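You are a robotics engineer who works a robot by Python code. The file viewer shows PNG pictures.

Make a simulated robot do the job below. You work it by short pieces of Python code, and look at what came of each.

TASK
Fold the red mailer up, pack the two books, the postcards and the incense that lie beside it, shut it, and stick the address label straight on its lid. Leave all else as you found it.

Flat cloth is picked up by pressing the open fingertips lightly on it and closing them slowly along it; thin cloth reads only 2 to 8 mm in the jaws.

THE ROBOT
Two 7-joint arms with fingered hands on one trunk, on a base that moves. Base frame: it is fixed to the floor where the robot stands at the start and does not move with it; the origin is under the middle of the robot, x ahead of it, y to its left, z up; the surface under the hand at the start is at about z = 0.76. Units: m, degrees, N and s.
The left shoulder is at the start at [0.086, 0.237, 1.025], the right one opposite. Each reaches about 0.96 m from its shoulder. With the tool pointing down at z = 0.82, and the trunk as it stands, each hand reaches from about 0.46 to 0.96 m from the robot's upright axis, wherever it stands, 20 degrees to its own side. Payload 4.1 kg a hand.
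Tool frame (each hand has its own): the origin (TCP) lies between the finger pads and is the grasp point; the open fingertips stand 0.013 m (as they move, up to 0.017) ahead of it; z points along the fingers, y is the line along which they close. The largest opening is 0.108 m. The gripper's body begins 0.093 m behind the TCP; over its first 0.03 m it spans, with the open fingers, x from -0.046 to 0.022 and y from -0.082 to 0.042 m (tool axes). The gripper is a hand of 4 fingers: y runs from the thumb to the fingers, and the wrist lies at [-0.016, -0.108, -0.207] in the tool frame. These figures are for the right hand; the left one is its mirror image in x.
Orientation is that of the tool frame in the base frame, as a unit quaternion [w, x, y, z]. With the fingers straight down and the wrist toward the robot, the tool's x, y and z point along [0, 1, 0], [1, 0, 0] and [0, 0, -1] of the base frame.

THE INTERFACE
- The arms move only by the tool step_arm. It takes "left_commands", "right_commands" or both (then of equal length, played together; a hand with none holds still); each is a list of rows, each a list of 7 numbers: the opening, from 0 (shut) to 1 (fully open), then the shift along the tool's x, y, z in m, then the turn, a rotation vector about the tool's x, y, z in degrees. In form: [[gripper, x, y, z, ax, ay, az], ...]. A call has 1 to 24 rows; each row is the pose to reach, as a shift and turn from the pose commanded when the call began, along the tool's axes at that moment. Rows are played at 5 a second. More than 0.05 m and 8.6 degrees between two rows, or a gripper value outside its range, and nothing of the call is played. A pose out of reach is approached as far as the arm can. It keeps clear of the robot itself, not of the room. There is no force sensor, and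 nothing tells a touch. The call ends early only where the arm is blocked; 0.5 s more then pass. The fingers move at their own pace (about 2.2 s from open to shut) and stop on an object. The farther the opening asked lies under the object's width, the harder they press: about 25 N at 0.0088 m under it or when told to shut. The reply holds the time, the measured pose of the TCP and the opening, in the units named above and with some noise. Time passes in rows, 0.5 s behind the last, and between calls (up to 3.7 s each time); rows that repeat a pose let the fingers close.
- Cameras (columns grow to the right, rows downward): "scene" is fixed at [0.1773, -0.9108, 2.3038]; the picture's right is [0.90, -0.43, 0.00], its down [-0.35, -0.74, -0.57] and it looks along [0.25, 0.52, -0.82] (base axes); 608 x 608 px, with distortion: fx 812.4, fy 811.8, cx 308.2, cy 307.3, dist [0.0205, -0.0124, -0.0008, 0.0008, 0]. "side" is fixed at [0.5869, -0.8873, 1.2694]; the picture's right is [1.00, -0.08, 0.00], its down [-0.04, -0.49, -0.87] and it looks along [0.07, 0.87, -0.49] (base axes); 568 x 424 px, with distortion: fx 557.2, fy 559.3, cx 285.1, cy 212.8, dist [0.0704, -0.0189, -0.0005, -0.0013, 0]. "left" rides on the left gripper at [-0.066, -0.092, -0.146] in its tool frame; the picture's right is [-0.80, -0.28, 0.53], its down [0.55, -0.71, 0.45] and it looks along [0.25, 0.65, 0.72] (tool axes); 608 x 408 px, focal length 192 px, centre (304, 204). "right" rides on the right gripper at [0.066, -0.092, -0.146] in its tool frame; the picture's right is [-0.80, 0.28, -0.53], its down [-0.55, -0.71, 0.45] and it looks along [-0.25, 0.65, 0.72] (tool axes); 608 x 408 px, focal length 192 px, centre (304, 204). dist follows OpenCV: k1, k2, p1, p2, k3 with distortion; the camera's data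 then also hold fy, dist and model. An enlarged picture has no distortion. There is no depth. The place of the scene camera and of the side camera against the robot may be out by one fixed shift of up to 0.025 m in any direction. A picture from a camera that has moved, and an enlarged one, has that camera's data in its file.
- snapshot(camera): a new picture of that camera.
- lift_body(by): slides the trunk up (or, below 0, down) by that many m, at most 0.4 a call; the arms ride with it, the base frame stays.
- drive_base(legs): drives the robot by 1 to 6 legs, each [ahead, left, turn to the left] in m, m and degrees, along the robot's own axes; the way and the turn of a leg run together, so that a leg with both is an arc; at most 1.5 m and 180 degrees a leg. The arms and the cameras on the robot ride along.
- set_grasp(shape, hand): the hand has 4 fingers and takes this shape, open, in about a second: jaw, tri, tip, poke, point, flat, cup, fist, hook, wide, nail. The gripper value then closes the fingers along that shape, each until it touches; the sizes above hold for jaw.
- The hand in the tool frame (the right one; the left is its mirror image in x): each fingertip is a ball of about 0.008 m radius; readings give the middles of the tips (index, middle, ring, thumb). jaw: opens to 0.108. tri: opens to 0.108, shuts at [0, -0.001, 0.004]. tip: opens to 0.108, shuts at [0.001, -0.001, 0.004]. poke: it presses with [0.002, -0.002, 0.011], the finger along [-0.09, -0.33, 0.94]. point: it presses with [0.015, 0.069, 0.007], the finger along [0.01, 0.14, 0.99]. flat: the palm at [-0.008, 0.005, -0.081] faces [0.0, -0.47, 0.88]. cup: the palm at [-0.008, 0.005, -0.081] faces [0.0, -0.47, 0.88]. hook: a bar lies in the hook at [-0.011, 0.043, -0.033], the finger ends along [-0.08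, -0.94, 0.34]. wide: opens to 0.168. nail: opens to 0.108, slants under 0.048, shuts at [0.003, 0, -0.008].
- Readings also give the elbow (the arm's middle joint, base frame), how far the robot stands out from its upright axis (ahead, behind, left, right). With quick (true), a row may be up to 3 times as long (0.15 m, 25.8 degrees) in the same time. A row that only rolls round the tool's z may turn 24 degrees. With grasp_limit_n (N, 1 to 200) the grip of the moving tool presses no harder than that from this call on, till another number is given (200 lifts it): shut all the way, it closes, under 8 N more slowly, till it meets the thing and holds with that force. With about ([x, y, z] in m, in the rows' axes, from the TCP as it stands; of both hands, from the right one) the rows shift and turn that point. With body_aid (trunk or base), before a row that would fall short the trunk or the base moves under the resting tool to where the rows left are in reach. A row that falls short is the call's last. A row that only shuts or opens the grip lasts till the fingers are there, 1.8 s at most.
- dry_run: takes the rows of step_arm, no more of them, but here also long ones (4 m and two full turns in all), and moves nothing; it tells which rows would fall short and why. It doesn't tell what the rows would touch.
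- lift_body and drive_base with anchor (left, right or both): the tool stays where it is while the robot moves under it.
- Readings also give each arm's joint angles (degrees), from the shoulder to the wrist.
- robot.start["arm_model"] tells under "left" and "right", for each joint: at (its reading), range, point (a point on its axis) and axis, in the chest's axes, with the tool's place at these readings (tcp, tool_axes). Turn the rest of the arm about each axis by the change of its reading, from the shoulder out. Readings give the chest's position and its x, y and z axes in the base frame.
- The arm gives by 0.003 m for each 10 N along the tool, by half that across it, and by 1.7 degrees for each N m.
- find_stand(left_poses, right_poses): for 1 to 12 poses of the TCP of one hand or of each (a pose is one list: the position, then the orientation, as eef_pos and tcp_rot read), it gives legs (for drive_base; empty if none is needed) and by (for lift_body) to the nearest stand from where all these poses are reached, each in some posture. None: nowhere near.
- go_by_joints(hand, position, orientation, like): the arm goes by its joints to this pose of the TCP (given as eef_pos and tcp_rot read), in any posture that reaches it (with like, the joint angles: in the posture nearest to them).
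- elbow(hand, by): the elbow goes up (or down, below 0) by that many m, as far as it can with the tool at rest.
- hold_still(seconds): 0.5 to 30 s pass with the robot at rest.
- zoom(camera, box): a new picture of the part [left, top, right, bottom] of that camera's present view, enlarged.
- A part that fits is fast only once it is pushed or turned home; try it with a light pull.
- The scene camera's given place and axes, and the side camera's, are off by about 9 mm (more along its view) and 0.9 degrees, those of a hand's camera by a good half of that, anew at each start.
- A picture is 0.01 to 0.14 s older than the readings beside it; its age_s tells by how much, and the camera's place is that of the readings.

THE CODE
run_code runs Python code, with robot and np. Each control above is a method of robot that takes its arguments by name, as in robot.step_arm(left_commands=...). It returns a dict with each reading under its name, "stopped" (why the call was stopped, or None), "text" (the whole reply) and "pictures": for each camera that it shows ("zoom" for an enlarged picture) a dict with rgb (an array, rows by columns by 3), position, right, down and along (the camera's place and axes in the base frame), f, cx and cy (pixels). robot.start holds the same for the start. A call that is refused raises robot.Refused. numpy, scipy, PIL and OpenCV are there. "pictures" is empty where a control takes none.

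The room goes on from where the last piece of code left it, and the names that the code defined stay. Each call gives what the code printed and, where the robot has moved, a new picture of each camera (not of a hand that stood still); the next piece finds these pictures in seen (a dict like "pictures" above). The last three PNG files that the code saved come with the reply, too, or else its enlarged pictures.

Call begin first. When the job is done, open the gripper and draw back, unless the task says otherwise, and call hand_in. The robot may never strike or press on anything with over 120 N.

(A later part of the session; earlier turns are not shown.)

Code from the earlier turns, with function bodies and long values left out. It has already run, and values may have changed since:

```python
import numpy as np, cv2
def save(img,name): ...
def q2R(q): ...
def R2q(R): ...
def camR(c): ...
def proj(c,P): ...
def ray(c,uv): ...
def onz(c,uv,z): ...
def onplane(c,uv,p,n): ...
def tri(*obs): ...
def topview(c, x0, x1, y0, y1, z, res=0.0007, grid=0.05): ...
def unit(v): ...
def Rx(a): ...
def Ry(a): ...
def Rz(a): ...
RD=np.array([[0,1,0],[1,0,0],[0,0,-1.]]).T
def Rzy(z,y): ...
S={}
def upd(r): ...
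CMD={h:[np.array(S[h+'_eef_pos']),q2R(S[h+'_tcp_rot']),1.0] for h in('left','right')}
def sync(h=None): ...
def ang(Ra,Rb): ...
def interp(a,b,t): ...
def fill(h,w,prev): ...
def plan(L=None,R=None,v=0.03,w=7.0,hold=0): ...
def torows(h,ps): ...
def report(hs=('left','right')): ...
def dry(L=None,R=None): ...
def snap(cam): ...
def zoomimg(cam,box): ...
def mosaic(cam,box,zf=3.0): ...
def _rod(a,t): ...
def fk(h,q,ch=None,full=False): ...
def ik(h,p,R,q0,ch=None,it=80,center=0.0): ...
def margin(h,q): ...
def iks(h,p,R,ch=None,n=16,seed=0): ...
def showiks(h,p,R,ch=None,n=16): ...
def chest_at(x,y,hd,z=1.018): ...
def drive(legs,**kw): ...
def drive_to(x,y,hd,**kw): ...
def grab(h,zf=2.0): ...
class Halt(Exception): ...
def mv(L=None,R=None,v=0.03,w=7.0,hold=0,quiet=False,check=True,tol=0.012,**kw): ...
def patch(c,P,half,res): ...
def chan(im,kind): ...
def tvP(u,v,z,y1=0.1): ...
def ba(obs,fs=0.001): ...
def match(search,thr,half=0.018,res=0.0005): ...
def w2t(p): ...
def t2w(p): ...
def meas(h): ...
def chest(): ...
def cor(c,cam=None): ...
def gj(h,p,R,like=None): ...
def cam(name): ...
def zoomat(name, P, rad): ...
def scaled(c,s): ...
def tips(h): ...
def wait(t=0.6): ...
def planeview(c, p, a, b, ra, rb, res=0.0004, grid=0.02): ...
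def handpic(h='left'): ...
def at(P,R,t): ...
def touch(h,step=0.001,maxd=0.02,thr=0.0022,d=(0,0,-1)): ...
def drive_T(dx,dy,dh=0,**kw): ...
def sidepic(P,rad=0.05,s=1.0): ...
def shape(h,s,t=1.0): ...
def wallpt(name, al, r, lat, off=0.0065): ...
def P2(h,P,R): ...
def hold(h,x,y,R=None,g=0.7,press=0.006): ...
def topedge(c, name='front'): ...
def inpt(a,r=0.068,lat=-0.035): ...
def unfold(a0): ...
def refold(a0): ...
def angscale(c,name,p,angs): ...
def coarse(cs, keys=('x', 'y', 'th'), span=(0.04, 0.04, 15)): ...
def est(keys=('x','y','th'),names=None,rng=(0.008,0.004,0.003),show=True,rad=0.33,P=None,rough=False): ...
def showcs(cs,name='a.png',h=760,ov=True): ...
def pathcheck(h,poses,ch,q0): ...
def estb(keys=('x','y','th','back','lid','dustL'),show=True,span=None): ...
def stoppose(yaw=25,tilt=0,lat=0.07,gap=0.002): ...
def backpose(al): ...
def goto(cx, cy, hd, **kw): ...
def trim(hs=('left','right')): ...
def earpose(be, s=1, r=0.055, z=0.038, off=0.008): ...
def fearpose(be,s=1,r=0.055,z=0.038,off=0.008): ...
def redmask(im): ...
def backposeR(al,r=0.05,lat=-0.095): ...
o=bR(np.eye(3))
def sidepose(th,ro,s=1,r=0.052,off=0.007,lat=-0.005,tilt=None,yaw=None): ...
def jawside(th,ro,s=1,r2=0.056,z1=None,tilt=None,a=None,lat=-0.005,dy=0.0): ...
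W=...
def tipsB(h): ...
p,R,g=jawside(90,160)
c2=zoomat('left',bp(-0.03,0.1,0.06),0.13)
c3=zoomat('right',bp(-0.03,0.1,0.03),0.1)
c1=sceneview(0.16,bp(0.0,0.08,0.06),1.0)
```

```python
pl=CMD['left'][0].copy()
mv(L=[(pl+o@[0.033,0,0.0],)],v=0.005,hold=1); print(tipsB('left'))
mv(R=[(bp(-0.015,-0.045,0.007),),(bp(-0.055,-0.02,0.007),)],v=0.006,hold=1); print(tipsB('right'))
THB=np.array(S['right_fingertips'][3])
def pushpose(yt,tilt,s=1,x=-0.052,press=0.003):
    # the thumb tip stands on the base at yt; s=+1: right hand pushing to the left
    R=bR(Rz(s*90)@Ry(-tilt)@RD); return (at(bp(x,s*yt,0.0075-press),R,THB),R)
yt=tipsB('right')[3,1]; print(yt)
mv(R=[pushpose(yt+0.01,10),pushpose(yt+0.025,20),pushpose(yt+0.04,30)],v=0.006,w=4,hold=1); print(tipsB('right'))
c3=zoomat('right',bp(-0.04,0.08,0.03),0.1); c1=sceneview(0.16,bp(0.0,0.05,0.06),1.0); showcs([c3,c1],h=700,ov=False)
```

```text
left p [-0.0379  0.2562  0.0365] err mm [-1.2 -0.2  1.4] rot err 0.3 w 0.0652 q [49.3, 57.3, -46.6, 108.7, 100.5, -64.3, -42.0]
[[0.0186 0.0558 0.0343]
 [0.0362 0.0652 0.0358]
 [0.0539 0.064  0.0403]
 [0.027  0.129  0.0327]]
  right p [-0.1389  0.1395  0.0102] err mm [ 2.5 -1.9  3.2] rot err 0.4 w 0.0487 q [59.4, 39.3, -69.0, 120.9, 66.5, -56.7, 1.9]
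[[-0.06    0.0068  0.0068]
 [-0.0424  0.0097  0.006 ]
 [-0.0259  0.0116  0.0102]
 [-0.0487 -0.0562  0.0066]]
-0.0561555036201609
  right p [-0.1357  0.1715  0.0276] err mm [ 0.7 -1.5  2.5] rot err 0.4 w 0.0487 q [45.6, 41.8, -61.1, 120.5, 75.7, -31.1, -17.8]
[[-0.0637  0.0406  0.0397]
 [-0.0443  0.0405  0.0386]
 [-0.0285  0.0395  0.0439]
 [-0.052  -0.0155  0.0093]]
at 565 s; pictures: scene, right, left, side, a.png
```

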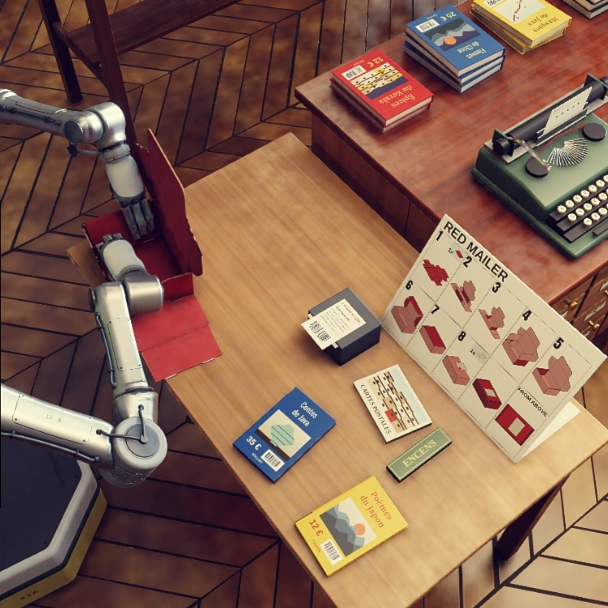

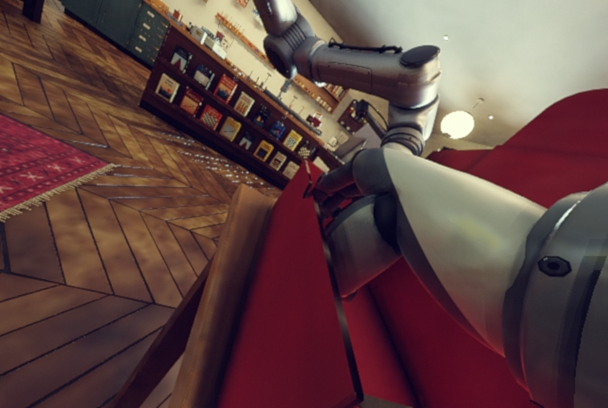

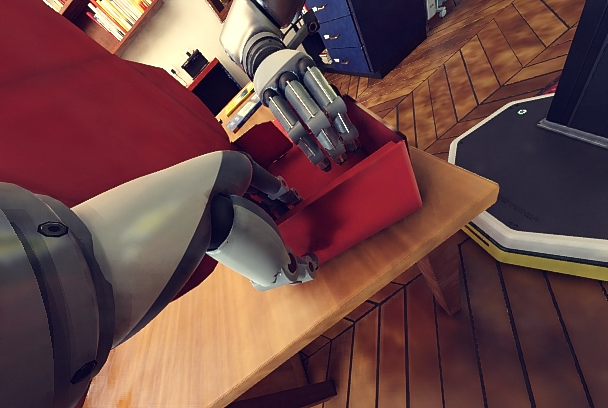

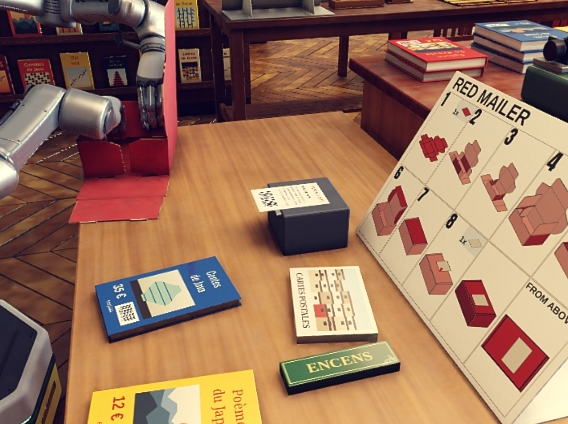

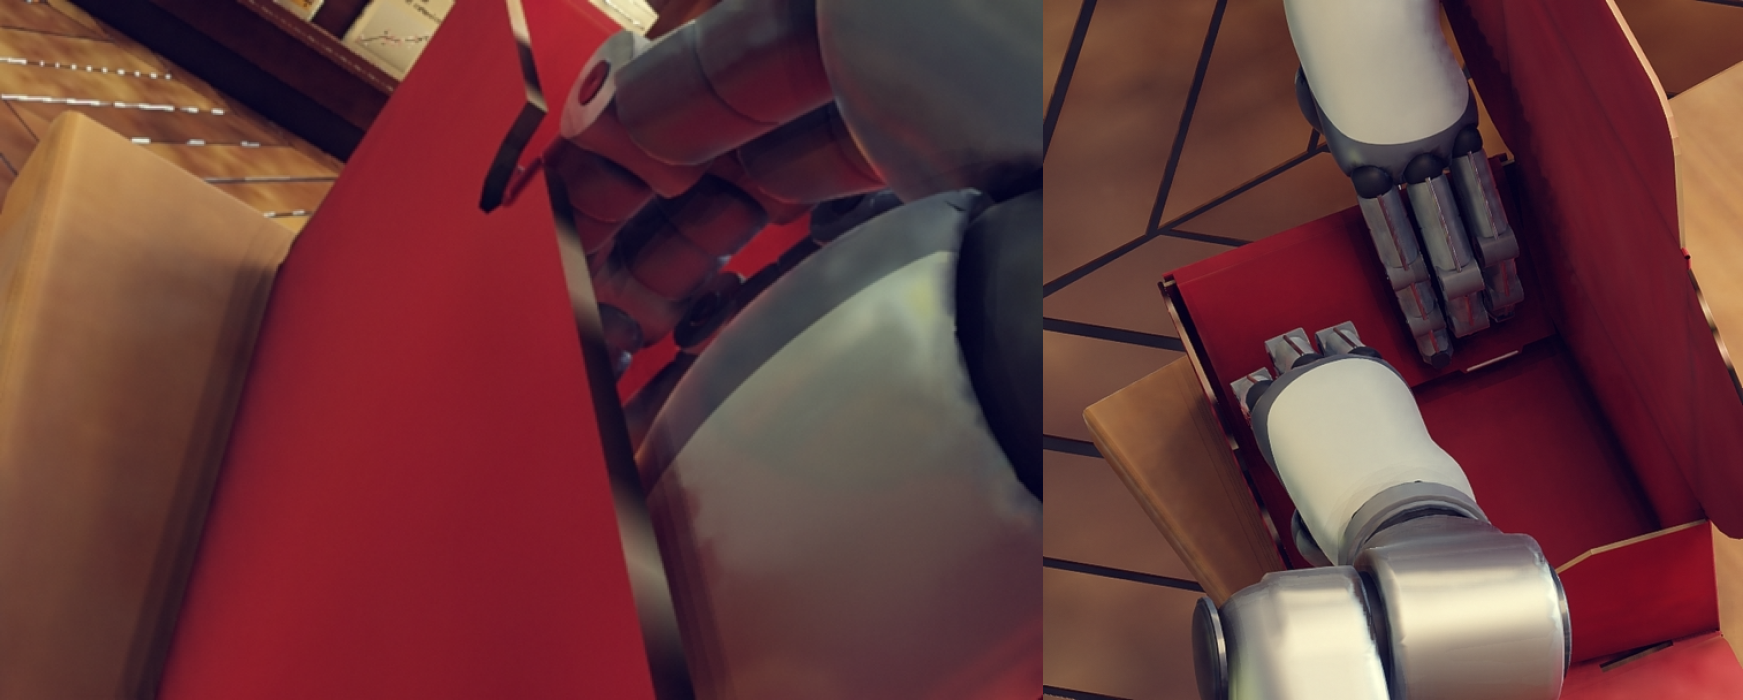

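```python
B.update(sideL=90,spineL=73,inL=73,back=87)
cs=estb(keys=('x','y','th','back','lid'),show=False); o=bR(np.eye(3))
print(tipsB('left')[3],tipsB('right'))
mv(R=[pushpose(0.0,30),pushpose(0.029,30)],v=0.005,hold=1); print(tipsB('right'))
THL=np.array(S['left_fingertips'][3])
def thumbpose(x,y,z,tilt,s=1,t=None):
    R=bR(Rz(-s*90)@Ry(-tilt)@RD); return (at(bp(x,s*y,z),R,THL if t is None else t),R)
c1=sceneview(0.13,bp(0.0,0.07,0.05),1.2); c2=zoomat('left',bp(-0.02,0.1,0.06),0.13); showcs([c1,c2],h=700,ov=False)
```

```text
{'x': -0.0814, 'y': 0.1484, 'th': -10.7, 'back': 86.1, 'lid': 0.2} 791 med 0.65 mm
[0.0245 0.1323 0.0342] [[-0.0671  0.0423  0.0397]
 [-0.0477  0.0425  0.0386]
 [-0.0319  0.0417  0.0439]
 [-0.0546 -0.0136  0.0093]]
  right p [-0.1247  0.2128  0.0275] err mm [ 0.6 -2.1  2.4] rot err 0.2 w 0.0477 q [46.5, 35.2, -61.7, 117.1, 68.3, -32.7, -12.1]
[[-0.064   0.0831  0.0392]
 [-0.0453  0.0851  0.0399]
 [-0.0284  0.0839  0.044 ]
 [-0.0519  0.029   0.0092]]
at 571 s; pictures: scene, right, left, side, a.png
```

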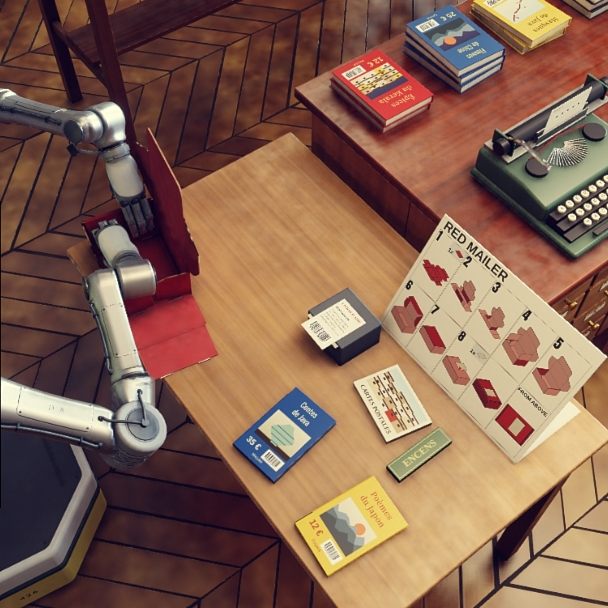

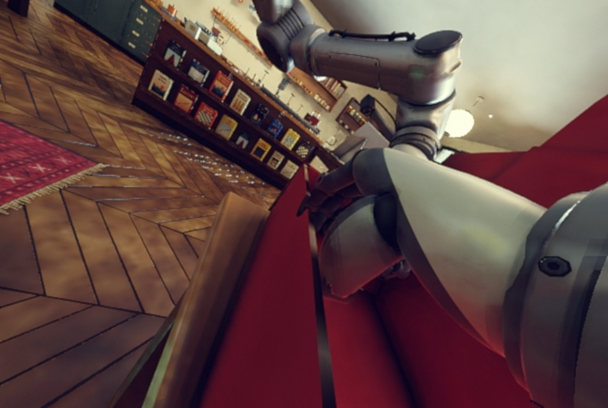

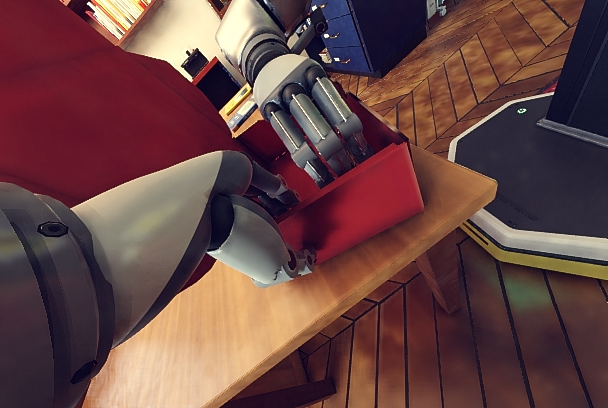

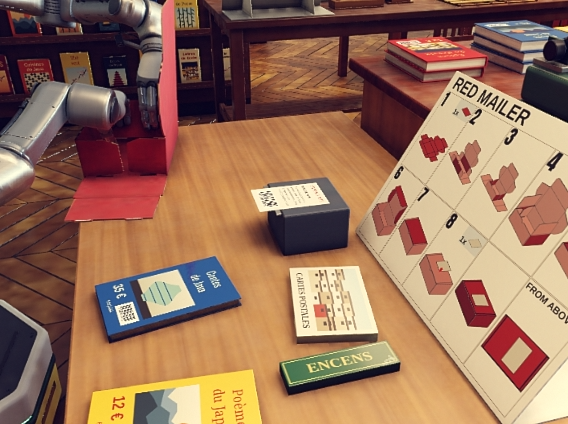

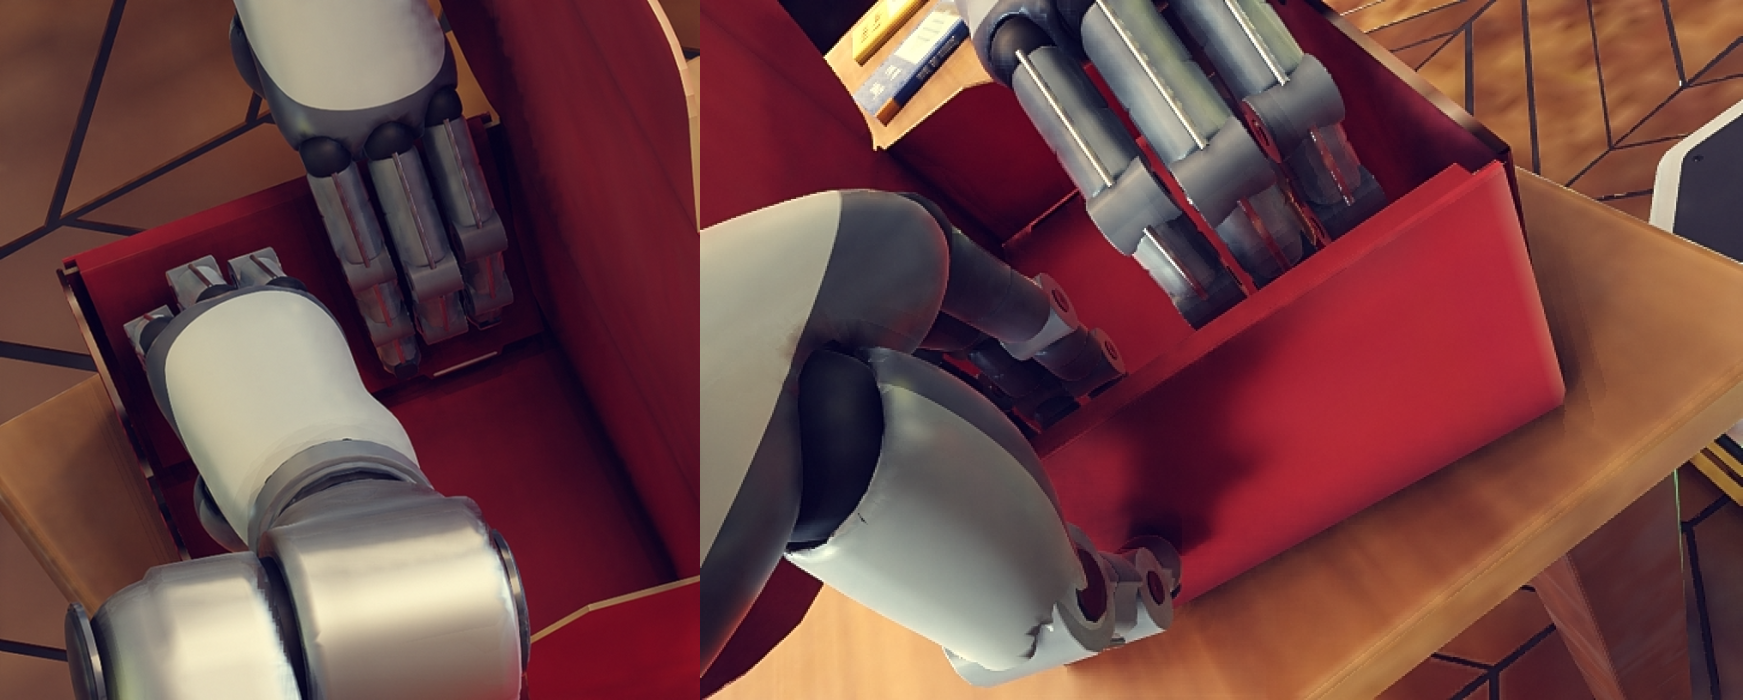

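```python
print(S['left_fingertips']); B.update(sideL=86,spineL=79,inL=79)
cs=estb(keys=('x','y','th','back','lid'),show=False); o=bR(np.eye(3))
t=tipsB('left')[3]; print(t); THL=np.array(S['left_fingertips'][3])
mv(L=[thumbpose(t[0],t[1],0.045,10),thumbpose(t[0],t[1],0.058,25),thumbpose(t[0],0.130,0.062,45),thumbpose(t[0],0.129,0.062,62)],v=0.006,w=4,hold=1)
print(S['left_fingertips']); print(tipsB('left'),tipsB('right'))
c1=sceneview(0.13,bp(0.0,0.07,0.05),1.2); c2=zoomat('left',bp(-0.02,0.1,0.06),0.13); showcs([c1,c2],h=700,ov=False)
```

```text
[[-0.0082, 0.0496, 0.0065], [0.0107, 0.0414, 0.0042], [0.0269, 0.0474, 0.0], [-0.0001, -0.0159, 0.0024]]
{'x': -0.085, 'y': 0.1502, 'th': -13.5, 'back': 86.1, 'lid': 0.7} 717 med 0.69 mm
[0.0209 0.1333 0.033 ]
  left p [-0.0362  0.2695  0.0732] err mm [-0.5  4.  -4. ] rot err 3.7 w 0.0221 q [31.0, 43.8, -16.5, 81.2, 142.7, -80.0, -80.9]
[[-0.0085, 0.0332, 0.005], [0.0085, 0.0315, 0.0059], [0.027, 0.04, 0.0016], [-0.0005, -0.0112, 0.0039]]
[[0.0108 0.1058 0.0987]
 [0.0279 0.1059 0.097 ]
 [0.0463 0.1051 0.1066]
 [0.0192 0.13   0.0616]] [[-0.0628  0.0825  0.0458]
 [-0.0446  0.0834  0.0459]
 [-0.0277  0.0831  0.0501]
 [-0.0485  0.0276  0.0186]]
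at 576 s; pictures: scene, right, left, side, a.png
```

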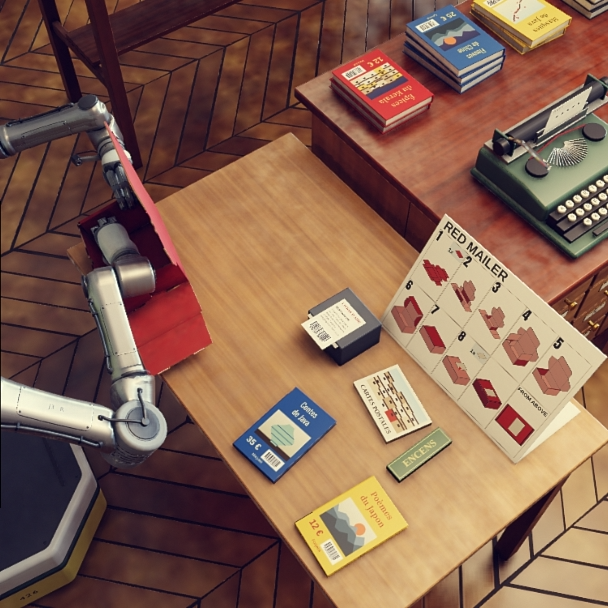

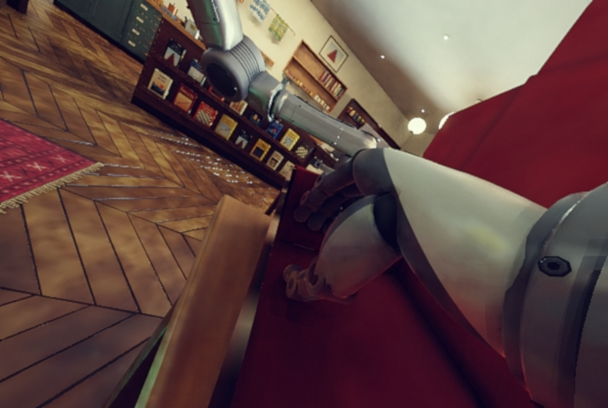

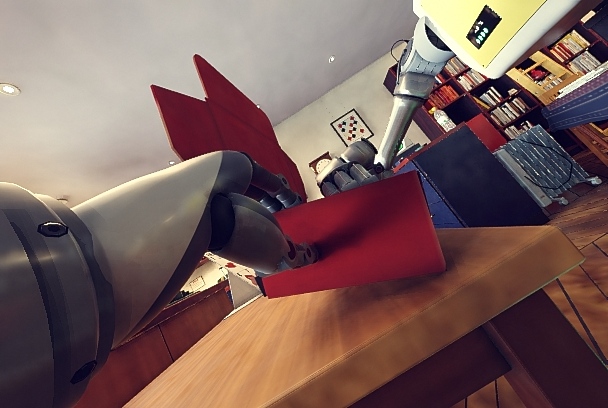

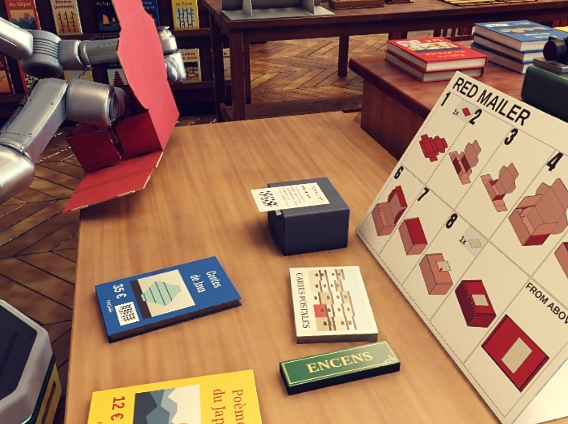

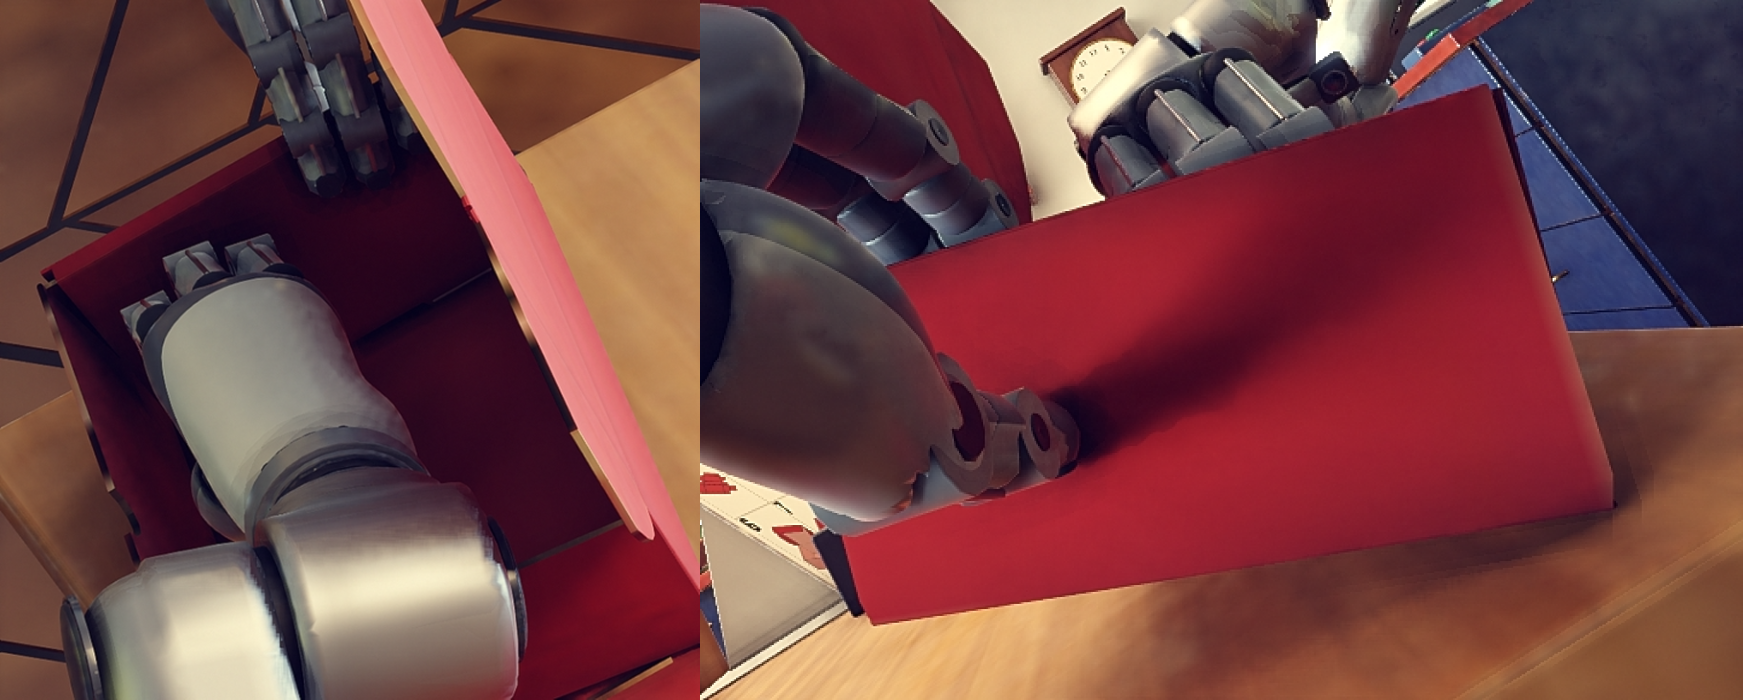

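```python
mv(L=[thumbpose(t[0],0.130,0.05,55),thumbpose(t[0]+0.004,0.131,0.040,50)],v=0.004,w=3,hold=1)
print(S['left_fingertips']); print(tipsB('left'),tipsB('right')); report()
c1=sceneview(0.13,bp(0.0,0.07,0.05),1.2); c2=zoomat('left',bp(-0.02,0.1,0.06),0.13); showcs([c1,c2],h=700,ov=False)
```

```text
left p [-0.0296  0.2654  0.0595] err mm [2.5 1.9 5.8] rot err 0.6 w 0.0259 q [33.0, 45.8, -19.9, 84.1, 136.2, -76.9, -77.5]
[[-0.0064, 0.0342, 0.0039], [0.0107, 0.0332, 0.0057], [0.0277, 0.0387, 0.0009], [-0.0013, -0.0028, 0.0017]]
[[0.0207 0.0998 0.0829]
 [0.0377 0.0991 0.081 ]
 [0.0548 0.0992 0.0882]
 [0.0256 0.1255 0.0563]] [[-0.0646  0.083   0.041 ]
 [-0.0464  0.0839  0.0408]
 [-0.0294  0.0836  0.0448]
 [-0.0494  0.0282  0.011 ]]
  left p [-0.0296  0.2654  0.0595] err mm [2.5 1.9 5.8] rot err 0.6 w 0.0259 q [33.0, 45.8, -19.9, 84.1, 136.2, -76.9, -77.5]
  right p [-0.1251  0.2149  0.0284] err mm [ 0.3 -0.   3.3] rot err 0.3 w 0.0504 q [46.5, 35.1, -61.6, 117.2, 68.0, -32.7, -11.7]
at 578 s; pictures: scene, right, left, side, a.png
```

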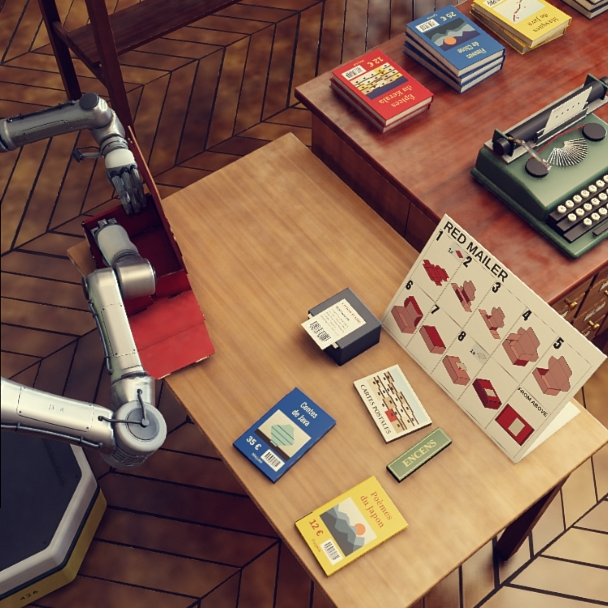

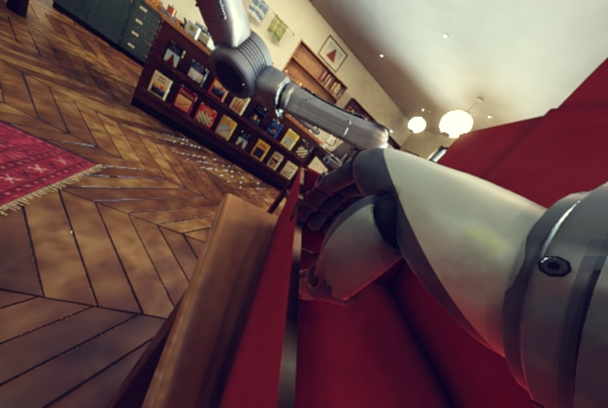

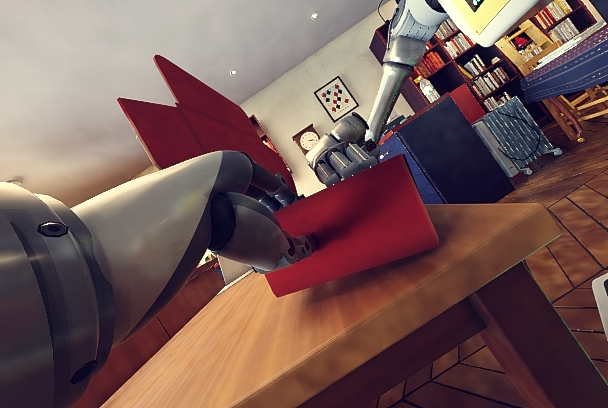

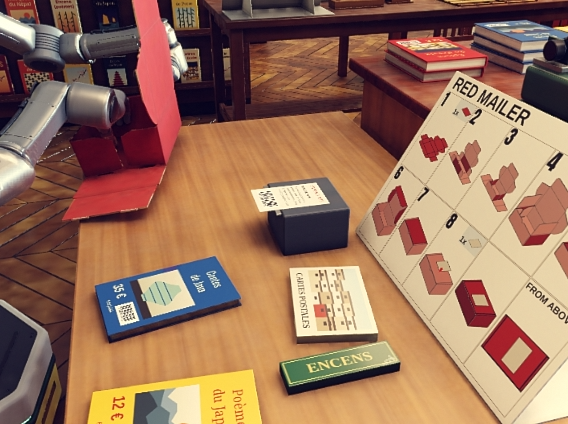

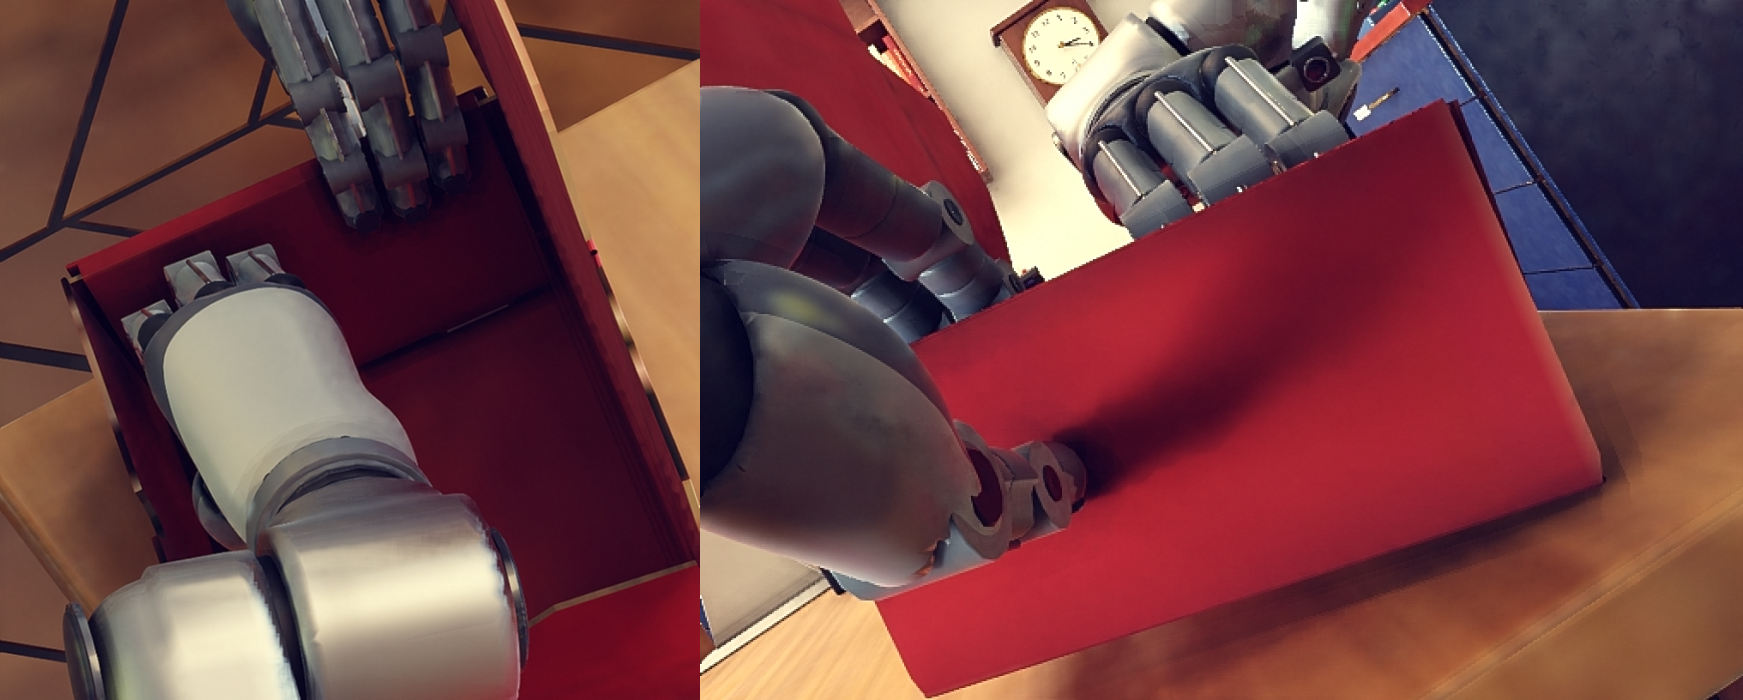

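```python
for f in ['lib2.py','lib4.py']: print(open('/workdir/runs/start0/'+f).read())
cs=[sceneview(0.25,bp(0,0.03,0.06)),sideview(0.25,bp(0,0.03,0.08))]
showcs(cs,'a.png',ov=False)
save(np.hstack([scaled(cam('left'),1.5)['rgb'],scaled(cam('right'),1.5)['rgb']]),'b.png')
print({k:round(v,3) for k,v in B.items()})
```

```text
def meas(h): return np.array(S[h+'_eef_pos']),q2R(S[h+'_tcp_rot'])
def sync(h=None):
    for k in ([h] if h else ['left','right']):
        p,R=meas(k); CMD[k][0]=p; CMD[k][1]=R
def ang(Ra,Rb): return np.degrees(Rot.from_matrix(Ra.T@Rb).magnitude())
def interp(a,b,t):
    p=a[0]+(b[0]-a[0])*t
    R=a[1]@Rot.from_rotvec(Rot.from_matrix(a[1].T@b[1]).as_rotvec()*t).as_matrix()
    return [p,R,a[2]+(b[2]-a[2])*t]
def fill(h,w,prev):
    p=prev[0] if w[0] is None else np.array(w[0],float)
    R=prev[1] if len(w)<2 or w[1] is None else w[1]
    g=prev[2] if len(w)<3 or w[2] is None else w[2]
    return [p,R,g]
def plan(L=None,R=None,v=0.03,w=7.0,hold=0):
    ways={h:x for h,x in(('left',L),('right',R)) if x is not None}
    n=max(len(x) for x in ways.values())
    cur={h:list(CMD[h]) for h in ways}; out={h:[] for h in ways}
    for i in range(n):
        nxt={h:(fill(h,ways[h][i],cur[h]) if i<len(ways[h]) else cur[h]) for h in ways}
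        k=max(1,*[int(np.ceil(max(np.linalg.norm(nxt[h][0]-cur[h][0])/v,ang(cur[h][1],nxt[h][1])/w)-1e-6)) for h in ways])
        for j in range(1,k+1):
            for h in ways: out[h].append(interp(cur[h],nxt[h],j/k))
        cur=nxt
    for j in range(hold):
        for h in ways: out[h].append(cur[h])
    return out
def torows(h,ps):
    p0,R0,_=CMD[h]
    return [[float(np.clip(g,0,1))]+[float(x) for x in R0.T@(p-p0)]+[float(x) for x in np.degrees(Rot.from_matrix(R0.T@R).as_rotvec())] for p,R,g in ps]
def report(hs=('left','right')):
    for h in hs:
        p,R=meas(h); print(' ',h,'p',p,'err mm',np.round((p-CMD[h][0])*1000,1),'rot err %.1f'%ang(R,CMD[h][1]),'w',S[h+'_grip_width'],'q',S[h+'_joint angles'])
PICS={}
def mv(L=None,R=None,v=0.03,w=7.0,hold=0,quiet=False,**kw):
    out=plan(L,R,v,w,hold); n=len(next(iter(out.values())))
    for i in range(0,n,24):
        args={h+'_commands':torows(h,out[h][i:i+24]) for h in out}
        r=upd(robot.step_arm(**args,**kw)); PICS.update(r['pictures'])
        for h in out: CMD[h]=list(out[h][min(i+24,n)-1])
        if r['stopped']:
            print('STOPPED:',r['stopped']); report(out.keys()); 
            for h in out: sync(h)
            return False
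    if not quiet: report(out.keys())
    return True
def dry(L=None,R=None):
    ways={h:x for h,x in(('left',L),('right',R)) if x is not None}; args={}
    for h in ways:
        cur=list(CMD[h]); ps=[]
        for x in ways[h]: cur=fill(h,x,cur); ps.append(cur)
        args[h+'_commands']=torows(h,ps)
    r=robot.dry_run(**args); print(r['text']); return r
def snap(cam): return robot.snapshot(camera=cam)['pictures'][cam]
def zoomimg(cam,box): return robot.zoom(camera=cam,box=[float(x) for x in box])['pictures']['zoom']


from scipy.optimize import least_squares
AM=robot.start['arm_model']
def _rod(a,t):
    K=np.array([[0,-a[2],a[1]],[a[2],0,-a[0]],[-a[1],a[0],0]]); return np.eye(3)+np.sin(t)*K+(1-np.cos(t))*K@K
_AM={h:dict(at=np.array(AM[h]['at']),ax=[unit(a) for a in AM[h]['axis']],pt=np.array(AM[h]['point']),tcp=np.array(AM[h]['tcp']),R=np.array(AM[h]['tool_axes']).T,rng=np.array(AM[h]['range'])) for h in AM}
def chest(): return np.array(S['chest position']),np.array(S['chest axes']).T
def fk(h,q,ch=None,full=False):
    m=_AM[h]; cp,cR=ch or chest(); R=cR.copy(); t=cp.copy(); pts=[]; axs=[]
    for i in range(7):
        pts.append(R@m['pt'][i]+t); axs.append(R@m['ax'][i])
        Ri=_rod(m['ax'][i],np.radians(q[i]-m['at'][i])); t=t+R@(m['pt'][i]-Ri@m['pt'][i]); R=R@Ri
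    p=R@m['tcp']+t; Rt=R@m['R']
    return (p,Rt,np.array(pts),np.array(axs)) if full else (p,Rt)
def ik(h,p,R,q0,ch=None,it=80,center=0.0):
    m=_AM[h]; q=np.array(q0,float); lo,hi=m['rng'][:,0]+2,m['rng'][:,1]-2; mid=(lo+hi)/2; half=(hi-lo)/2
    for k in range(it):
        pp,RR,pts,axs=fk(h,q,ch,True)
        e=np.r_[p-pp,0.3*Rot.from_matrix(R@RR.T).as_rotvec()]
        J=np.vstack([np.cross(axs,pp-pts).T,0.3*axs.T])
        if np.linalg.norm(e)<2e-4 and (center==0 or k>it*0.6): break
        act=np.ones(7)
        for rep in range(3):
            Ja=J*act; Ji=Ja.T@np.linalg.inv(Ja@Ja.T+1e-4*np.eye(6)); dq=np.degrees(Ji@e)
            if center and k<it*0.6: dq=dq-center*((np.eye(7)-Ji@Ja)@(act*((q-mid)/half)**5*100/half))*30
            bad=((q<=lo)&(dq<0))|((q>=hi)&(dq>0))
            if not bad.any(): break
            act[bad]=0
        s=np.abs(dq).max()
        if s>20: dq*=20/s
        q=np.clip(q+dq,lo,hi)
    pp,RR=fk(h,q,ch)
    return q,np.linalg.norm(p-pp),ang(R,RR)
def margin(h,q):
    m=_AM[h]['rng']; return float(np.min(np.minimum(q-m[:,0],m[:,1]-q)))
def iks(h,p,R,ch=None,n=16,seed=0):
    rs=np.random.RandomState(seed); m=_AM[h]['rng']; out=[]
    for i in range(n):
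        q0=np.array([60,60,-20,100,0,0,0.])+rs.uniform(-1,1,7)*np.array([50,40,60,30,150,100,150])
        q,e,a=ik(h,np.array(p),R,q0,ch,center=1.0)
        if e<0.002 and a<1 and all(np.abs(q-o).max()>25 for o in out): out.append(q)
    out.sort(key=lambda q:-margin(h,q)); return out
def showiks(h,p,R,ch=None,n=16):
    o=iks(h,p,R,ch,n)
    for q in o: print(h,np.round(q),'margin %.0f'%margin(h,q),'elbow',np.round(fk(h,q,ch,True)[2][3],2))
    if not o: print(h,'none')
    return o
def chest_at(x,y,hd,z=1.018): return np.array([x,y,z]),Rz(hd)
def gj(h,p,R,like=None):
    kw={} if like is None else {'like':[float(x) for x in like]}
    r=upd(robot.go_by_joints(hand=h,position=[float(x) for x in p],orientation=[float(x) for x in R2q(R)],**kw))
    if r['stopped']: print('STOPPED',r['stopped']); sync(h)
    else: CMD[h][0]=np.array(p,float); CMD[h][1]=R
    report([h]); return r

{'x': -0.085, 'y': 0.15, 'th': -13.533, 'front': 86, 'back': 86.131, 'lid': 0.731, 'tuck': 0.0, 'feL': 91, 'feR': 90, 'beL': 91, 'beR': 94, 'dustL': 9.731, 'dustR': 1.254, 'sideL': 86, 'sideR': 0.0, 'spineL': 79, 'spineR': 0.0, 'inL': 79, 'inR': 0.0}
at 578 s; pictures: a.png, b.png
```

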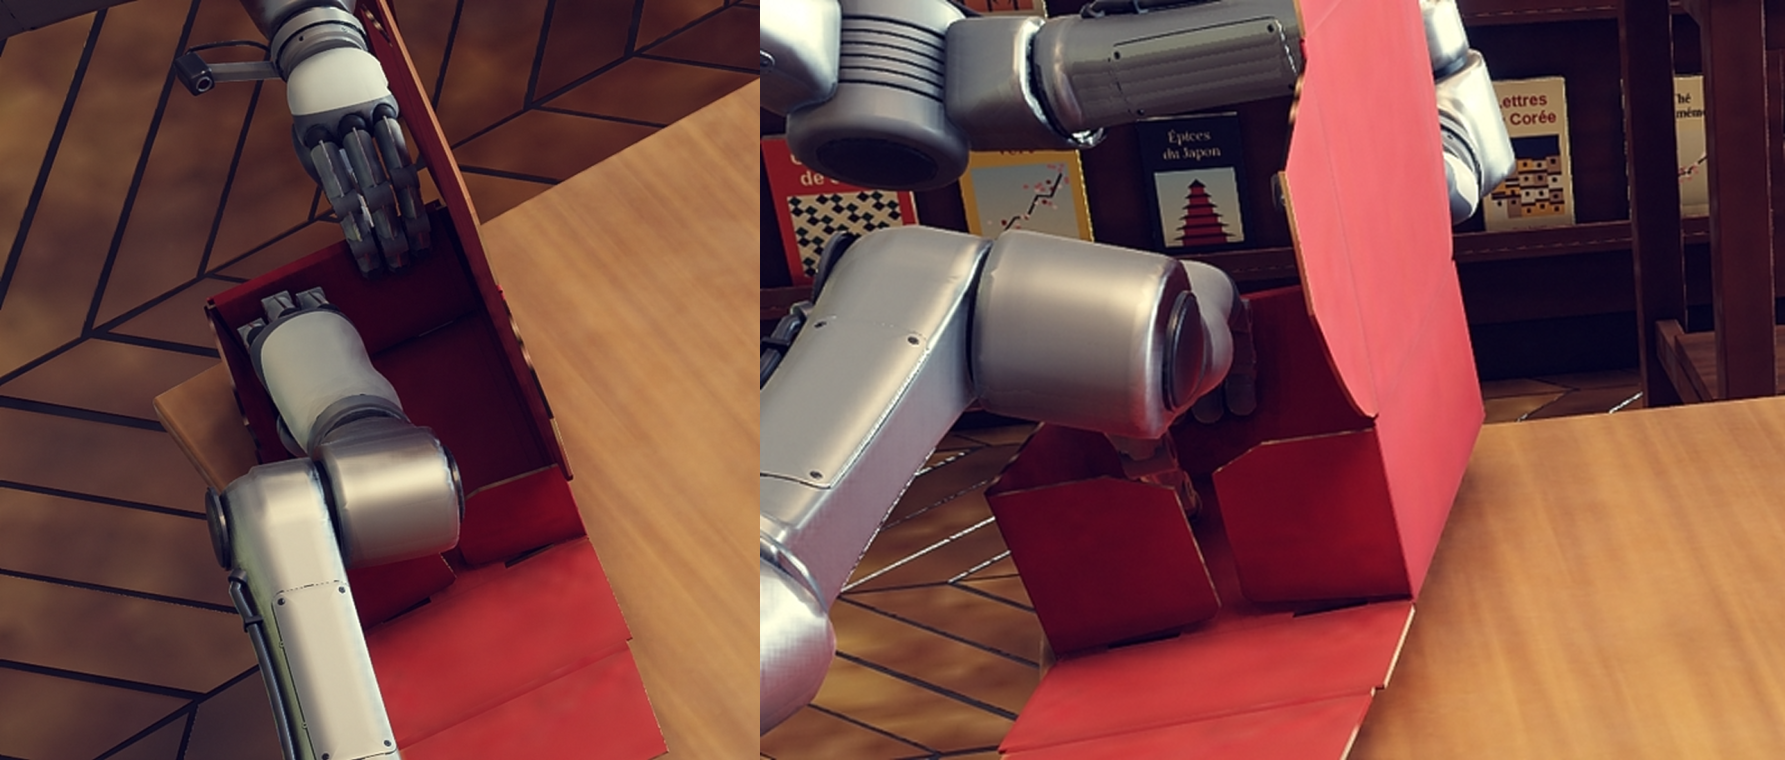

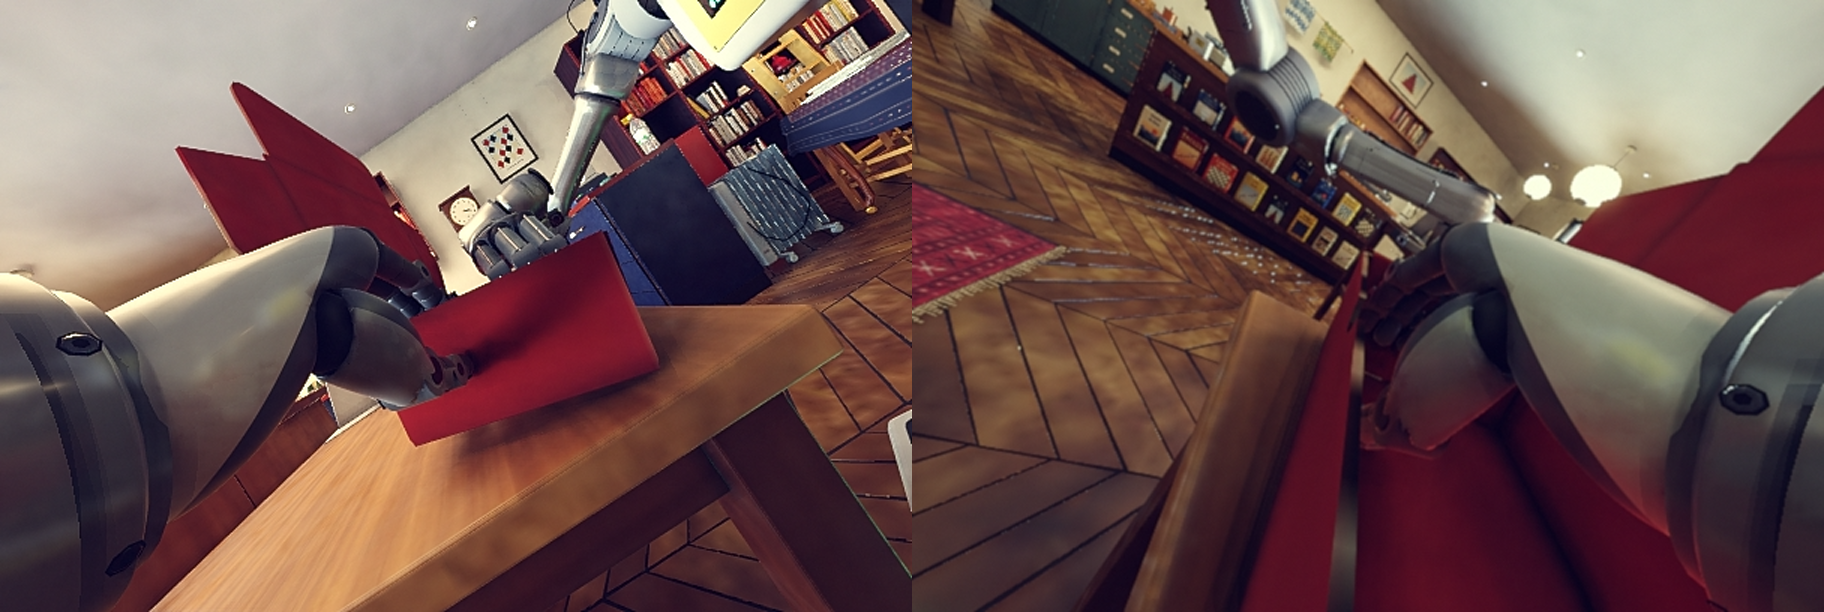

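```python
report()
print(tipsB('left')); print(tipsB('right'))
c=scaled(zoomat('scene',bp(0.0,0.09,0.03),0.1),1.6)
c2=scaled(zoomat('side',bp(0.0,0.09,0.04),0.1),1.6)
def bright(im,g=0.55): return (255*(im/255.)**g).astype(np.uint8)
c['rgb']=bright(c['rgb']); c2['rgb']=bright(c2['rgb'])
showcs([c,c2],'a.png',h=800,ov=False)
print(S['text'][:1500])
```

```text
left p [-0.0296  0.2654  0.0595] err mm [2.5 1.9 5.8] rot err 0.6 w 0.0259 q [33.0, 45.8, -19.9, 84.1, 136.2, -76.9, -77.5]
  right p [-0.1251  0.2149  0.0284] err mm [ 0.3 -0.   3.3] rot err 0.3 w 0.0504 q [46.5, 35.1, -61.6, 117.2, 68.0, -32.7, -11.7]
[[0.0207 0.0998 0.0829]
 [0.0377 0.0991 0.081 ]
 [0.0548 0.0992 0.0882]
 [0.0256 0.1255 0.0563]]
[[-0.0646  0.083   0.041 ]
 [-0.0464  0.0839  0.0408]
 [-0.0294  0.0836  0.0448]
 [-0.0494  0.0282  0.011 ]]
time_s: 578.0
left_eef_pos: [0.3573, 0.395, 0.8245]
left_tcp_rot: [0.418, 0.909, -0.013, -0.007]
left_grip_width: 0.0259
left_shape: jaw
left_fingertips: [[-0.0064, 0.0342, 0.0039], [0.0107, 0.0332, 0.0057], [0.0277, 0.0387, 0.0009], [-0.0013, -0.0028, 0.0017]]
left_joint angles: [33.0, 45.8, -19.9, 84.1, 136.2, -76.9, -77.5]
left_elbow: [0.0258, 0.6807, 0.9006]
right_eef_pos: [0.274, 0.3262, 0.7934]
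right_tcp_rot: [-0.004, -0.01, 0.966, 0.258]
right_grip_width: 0.0504
right_shape: jaw
right_fingertips: [[0.0089, 0.0322, 0.004], [-0.0093, 0.0321, 0.0041], [-0.0262, 0.0331, 0.0], [-0.0034, -0.0308, 0.0023]]
right_joint angles: [46.5, 35.1, -61.6, 117.2, 68.0, -32.7, -11.7]
right_elbow: [0.1543, -0.1946, 0.8991]
left joints allow a turn about the tool's z of: [110.0, -70.0]
trunk travel left (down, up): [-0.608, 0.332]
robot x, y, heading: [-0.2342, 0.1791, 3.4]
stands out: [0.688, 0.288, 0.567, 0.467]
chest position: [-0.2133, 0.1829, 1.1042]
chest axes: [[0.9978, 0.0629, -0.0188], [-0.0629, 0.998, -0.001], [0.0187, 0.0022, 0.9998]]
at 578 s; pictures: a.png
```

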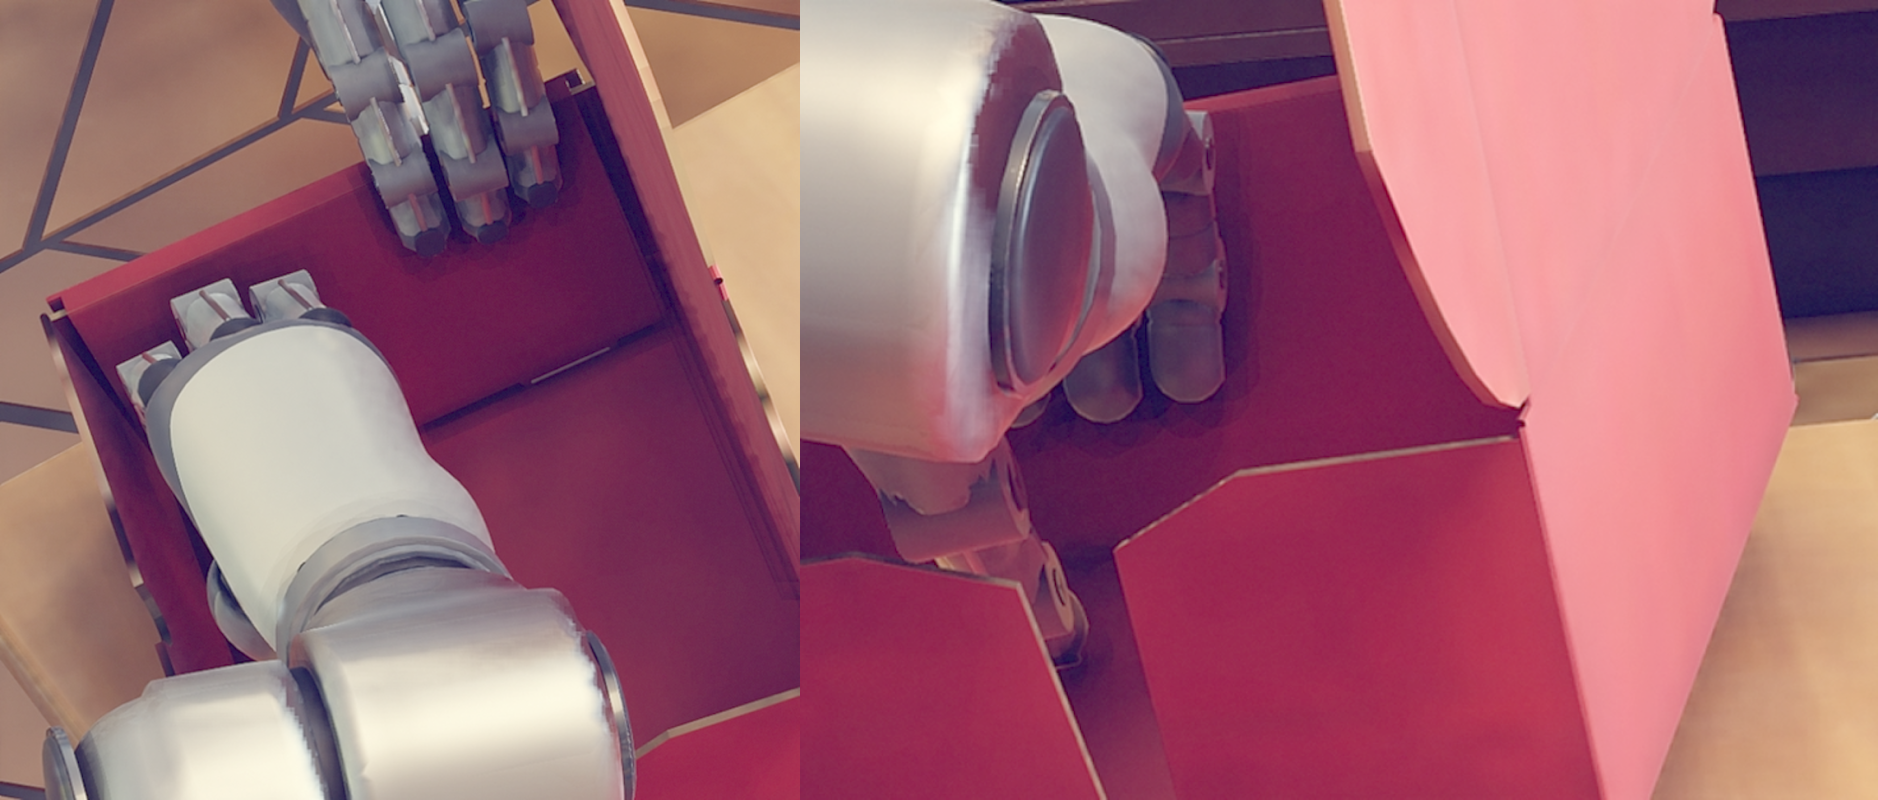

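```python
mv(L=[(None,None,0.0)],hold=6,grasp_limit_n=3)
report(['right'])
print(tipsB('left')); print(tipsB('right'))
def look(P=None,rad=0.13,hand=None,name='a.png',g=0.6,ov=False):
    P=bp(0,0.07,0.04) if P is None else P
    cs=[scaled(zoomat('scene',P,rad),1.4),scaled(zoomat('side',P,rad),1.6)]
    ims=[]
    for c in cs:
        d=dict(c); d['rgb']=bright(c['rgb'],g); ims.append(d)
    showcs(ims,name,h=760,ov=ov)
    if hand: save(np.hstack([bright(scaled(cam(h),1.5)['rgb'],0.75) for h in hand]),'b.png')
    return cs
cs=look(hand=['left','right'])
```

```text
left p [-0.0312  0.2641  0.0571] err mm [0.9 0.6 3.4] rot err 0.3 w 0.0271 q [32.7, 45.3, -19.7, 83.7, 136.5, -77.2, -78.3]
  right p [-0.1252  0.2151  0.0286] err mm [0.2 0.1 3.5] rot err 0.3 w 0.0487 q [46.5, 35.0, -61.6, 117.2, 68.1, -32.7, -11.6]
[[0.0168 0.0955 0.0834]
 [0.0364 0.0996 0.0778]
 [0.053  0.0993 0.0855]
 [0.0248 0.126  0.0499]]
[[-0.0646  0.0831  0.0412]
 [-0.0464  0.084   0.041 ]
 [-0.0295  0.0837  0.045 ]
 [-0.0501  0.029   0.0105]]
at 580 s; pictures: scene, side, a.png, b.png
```

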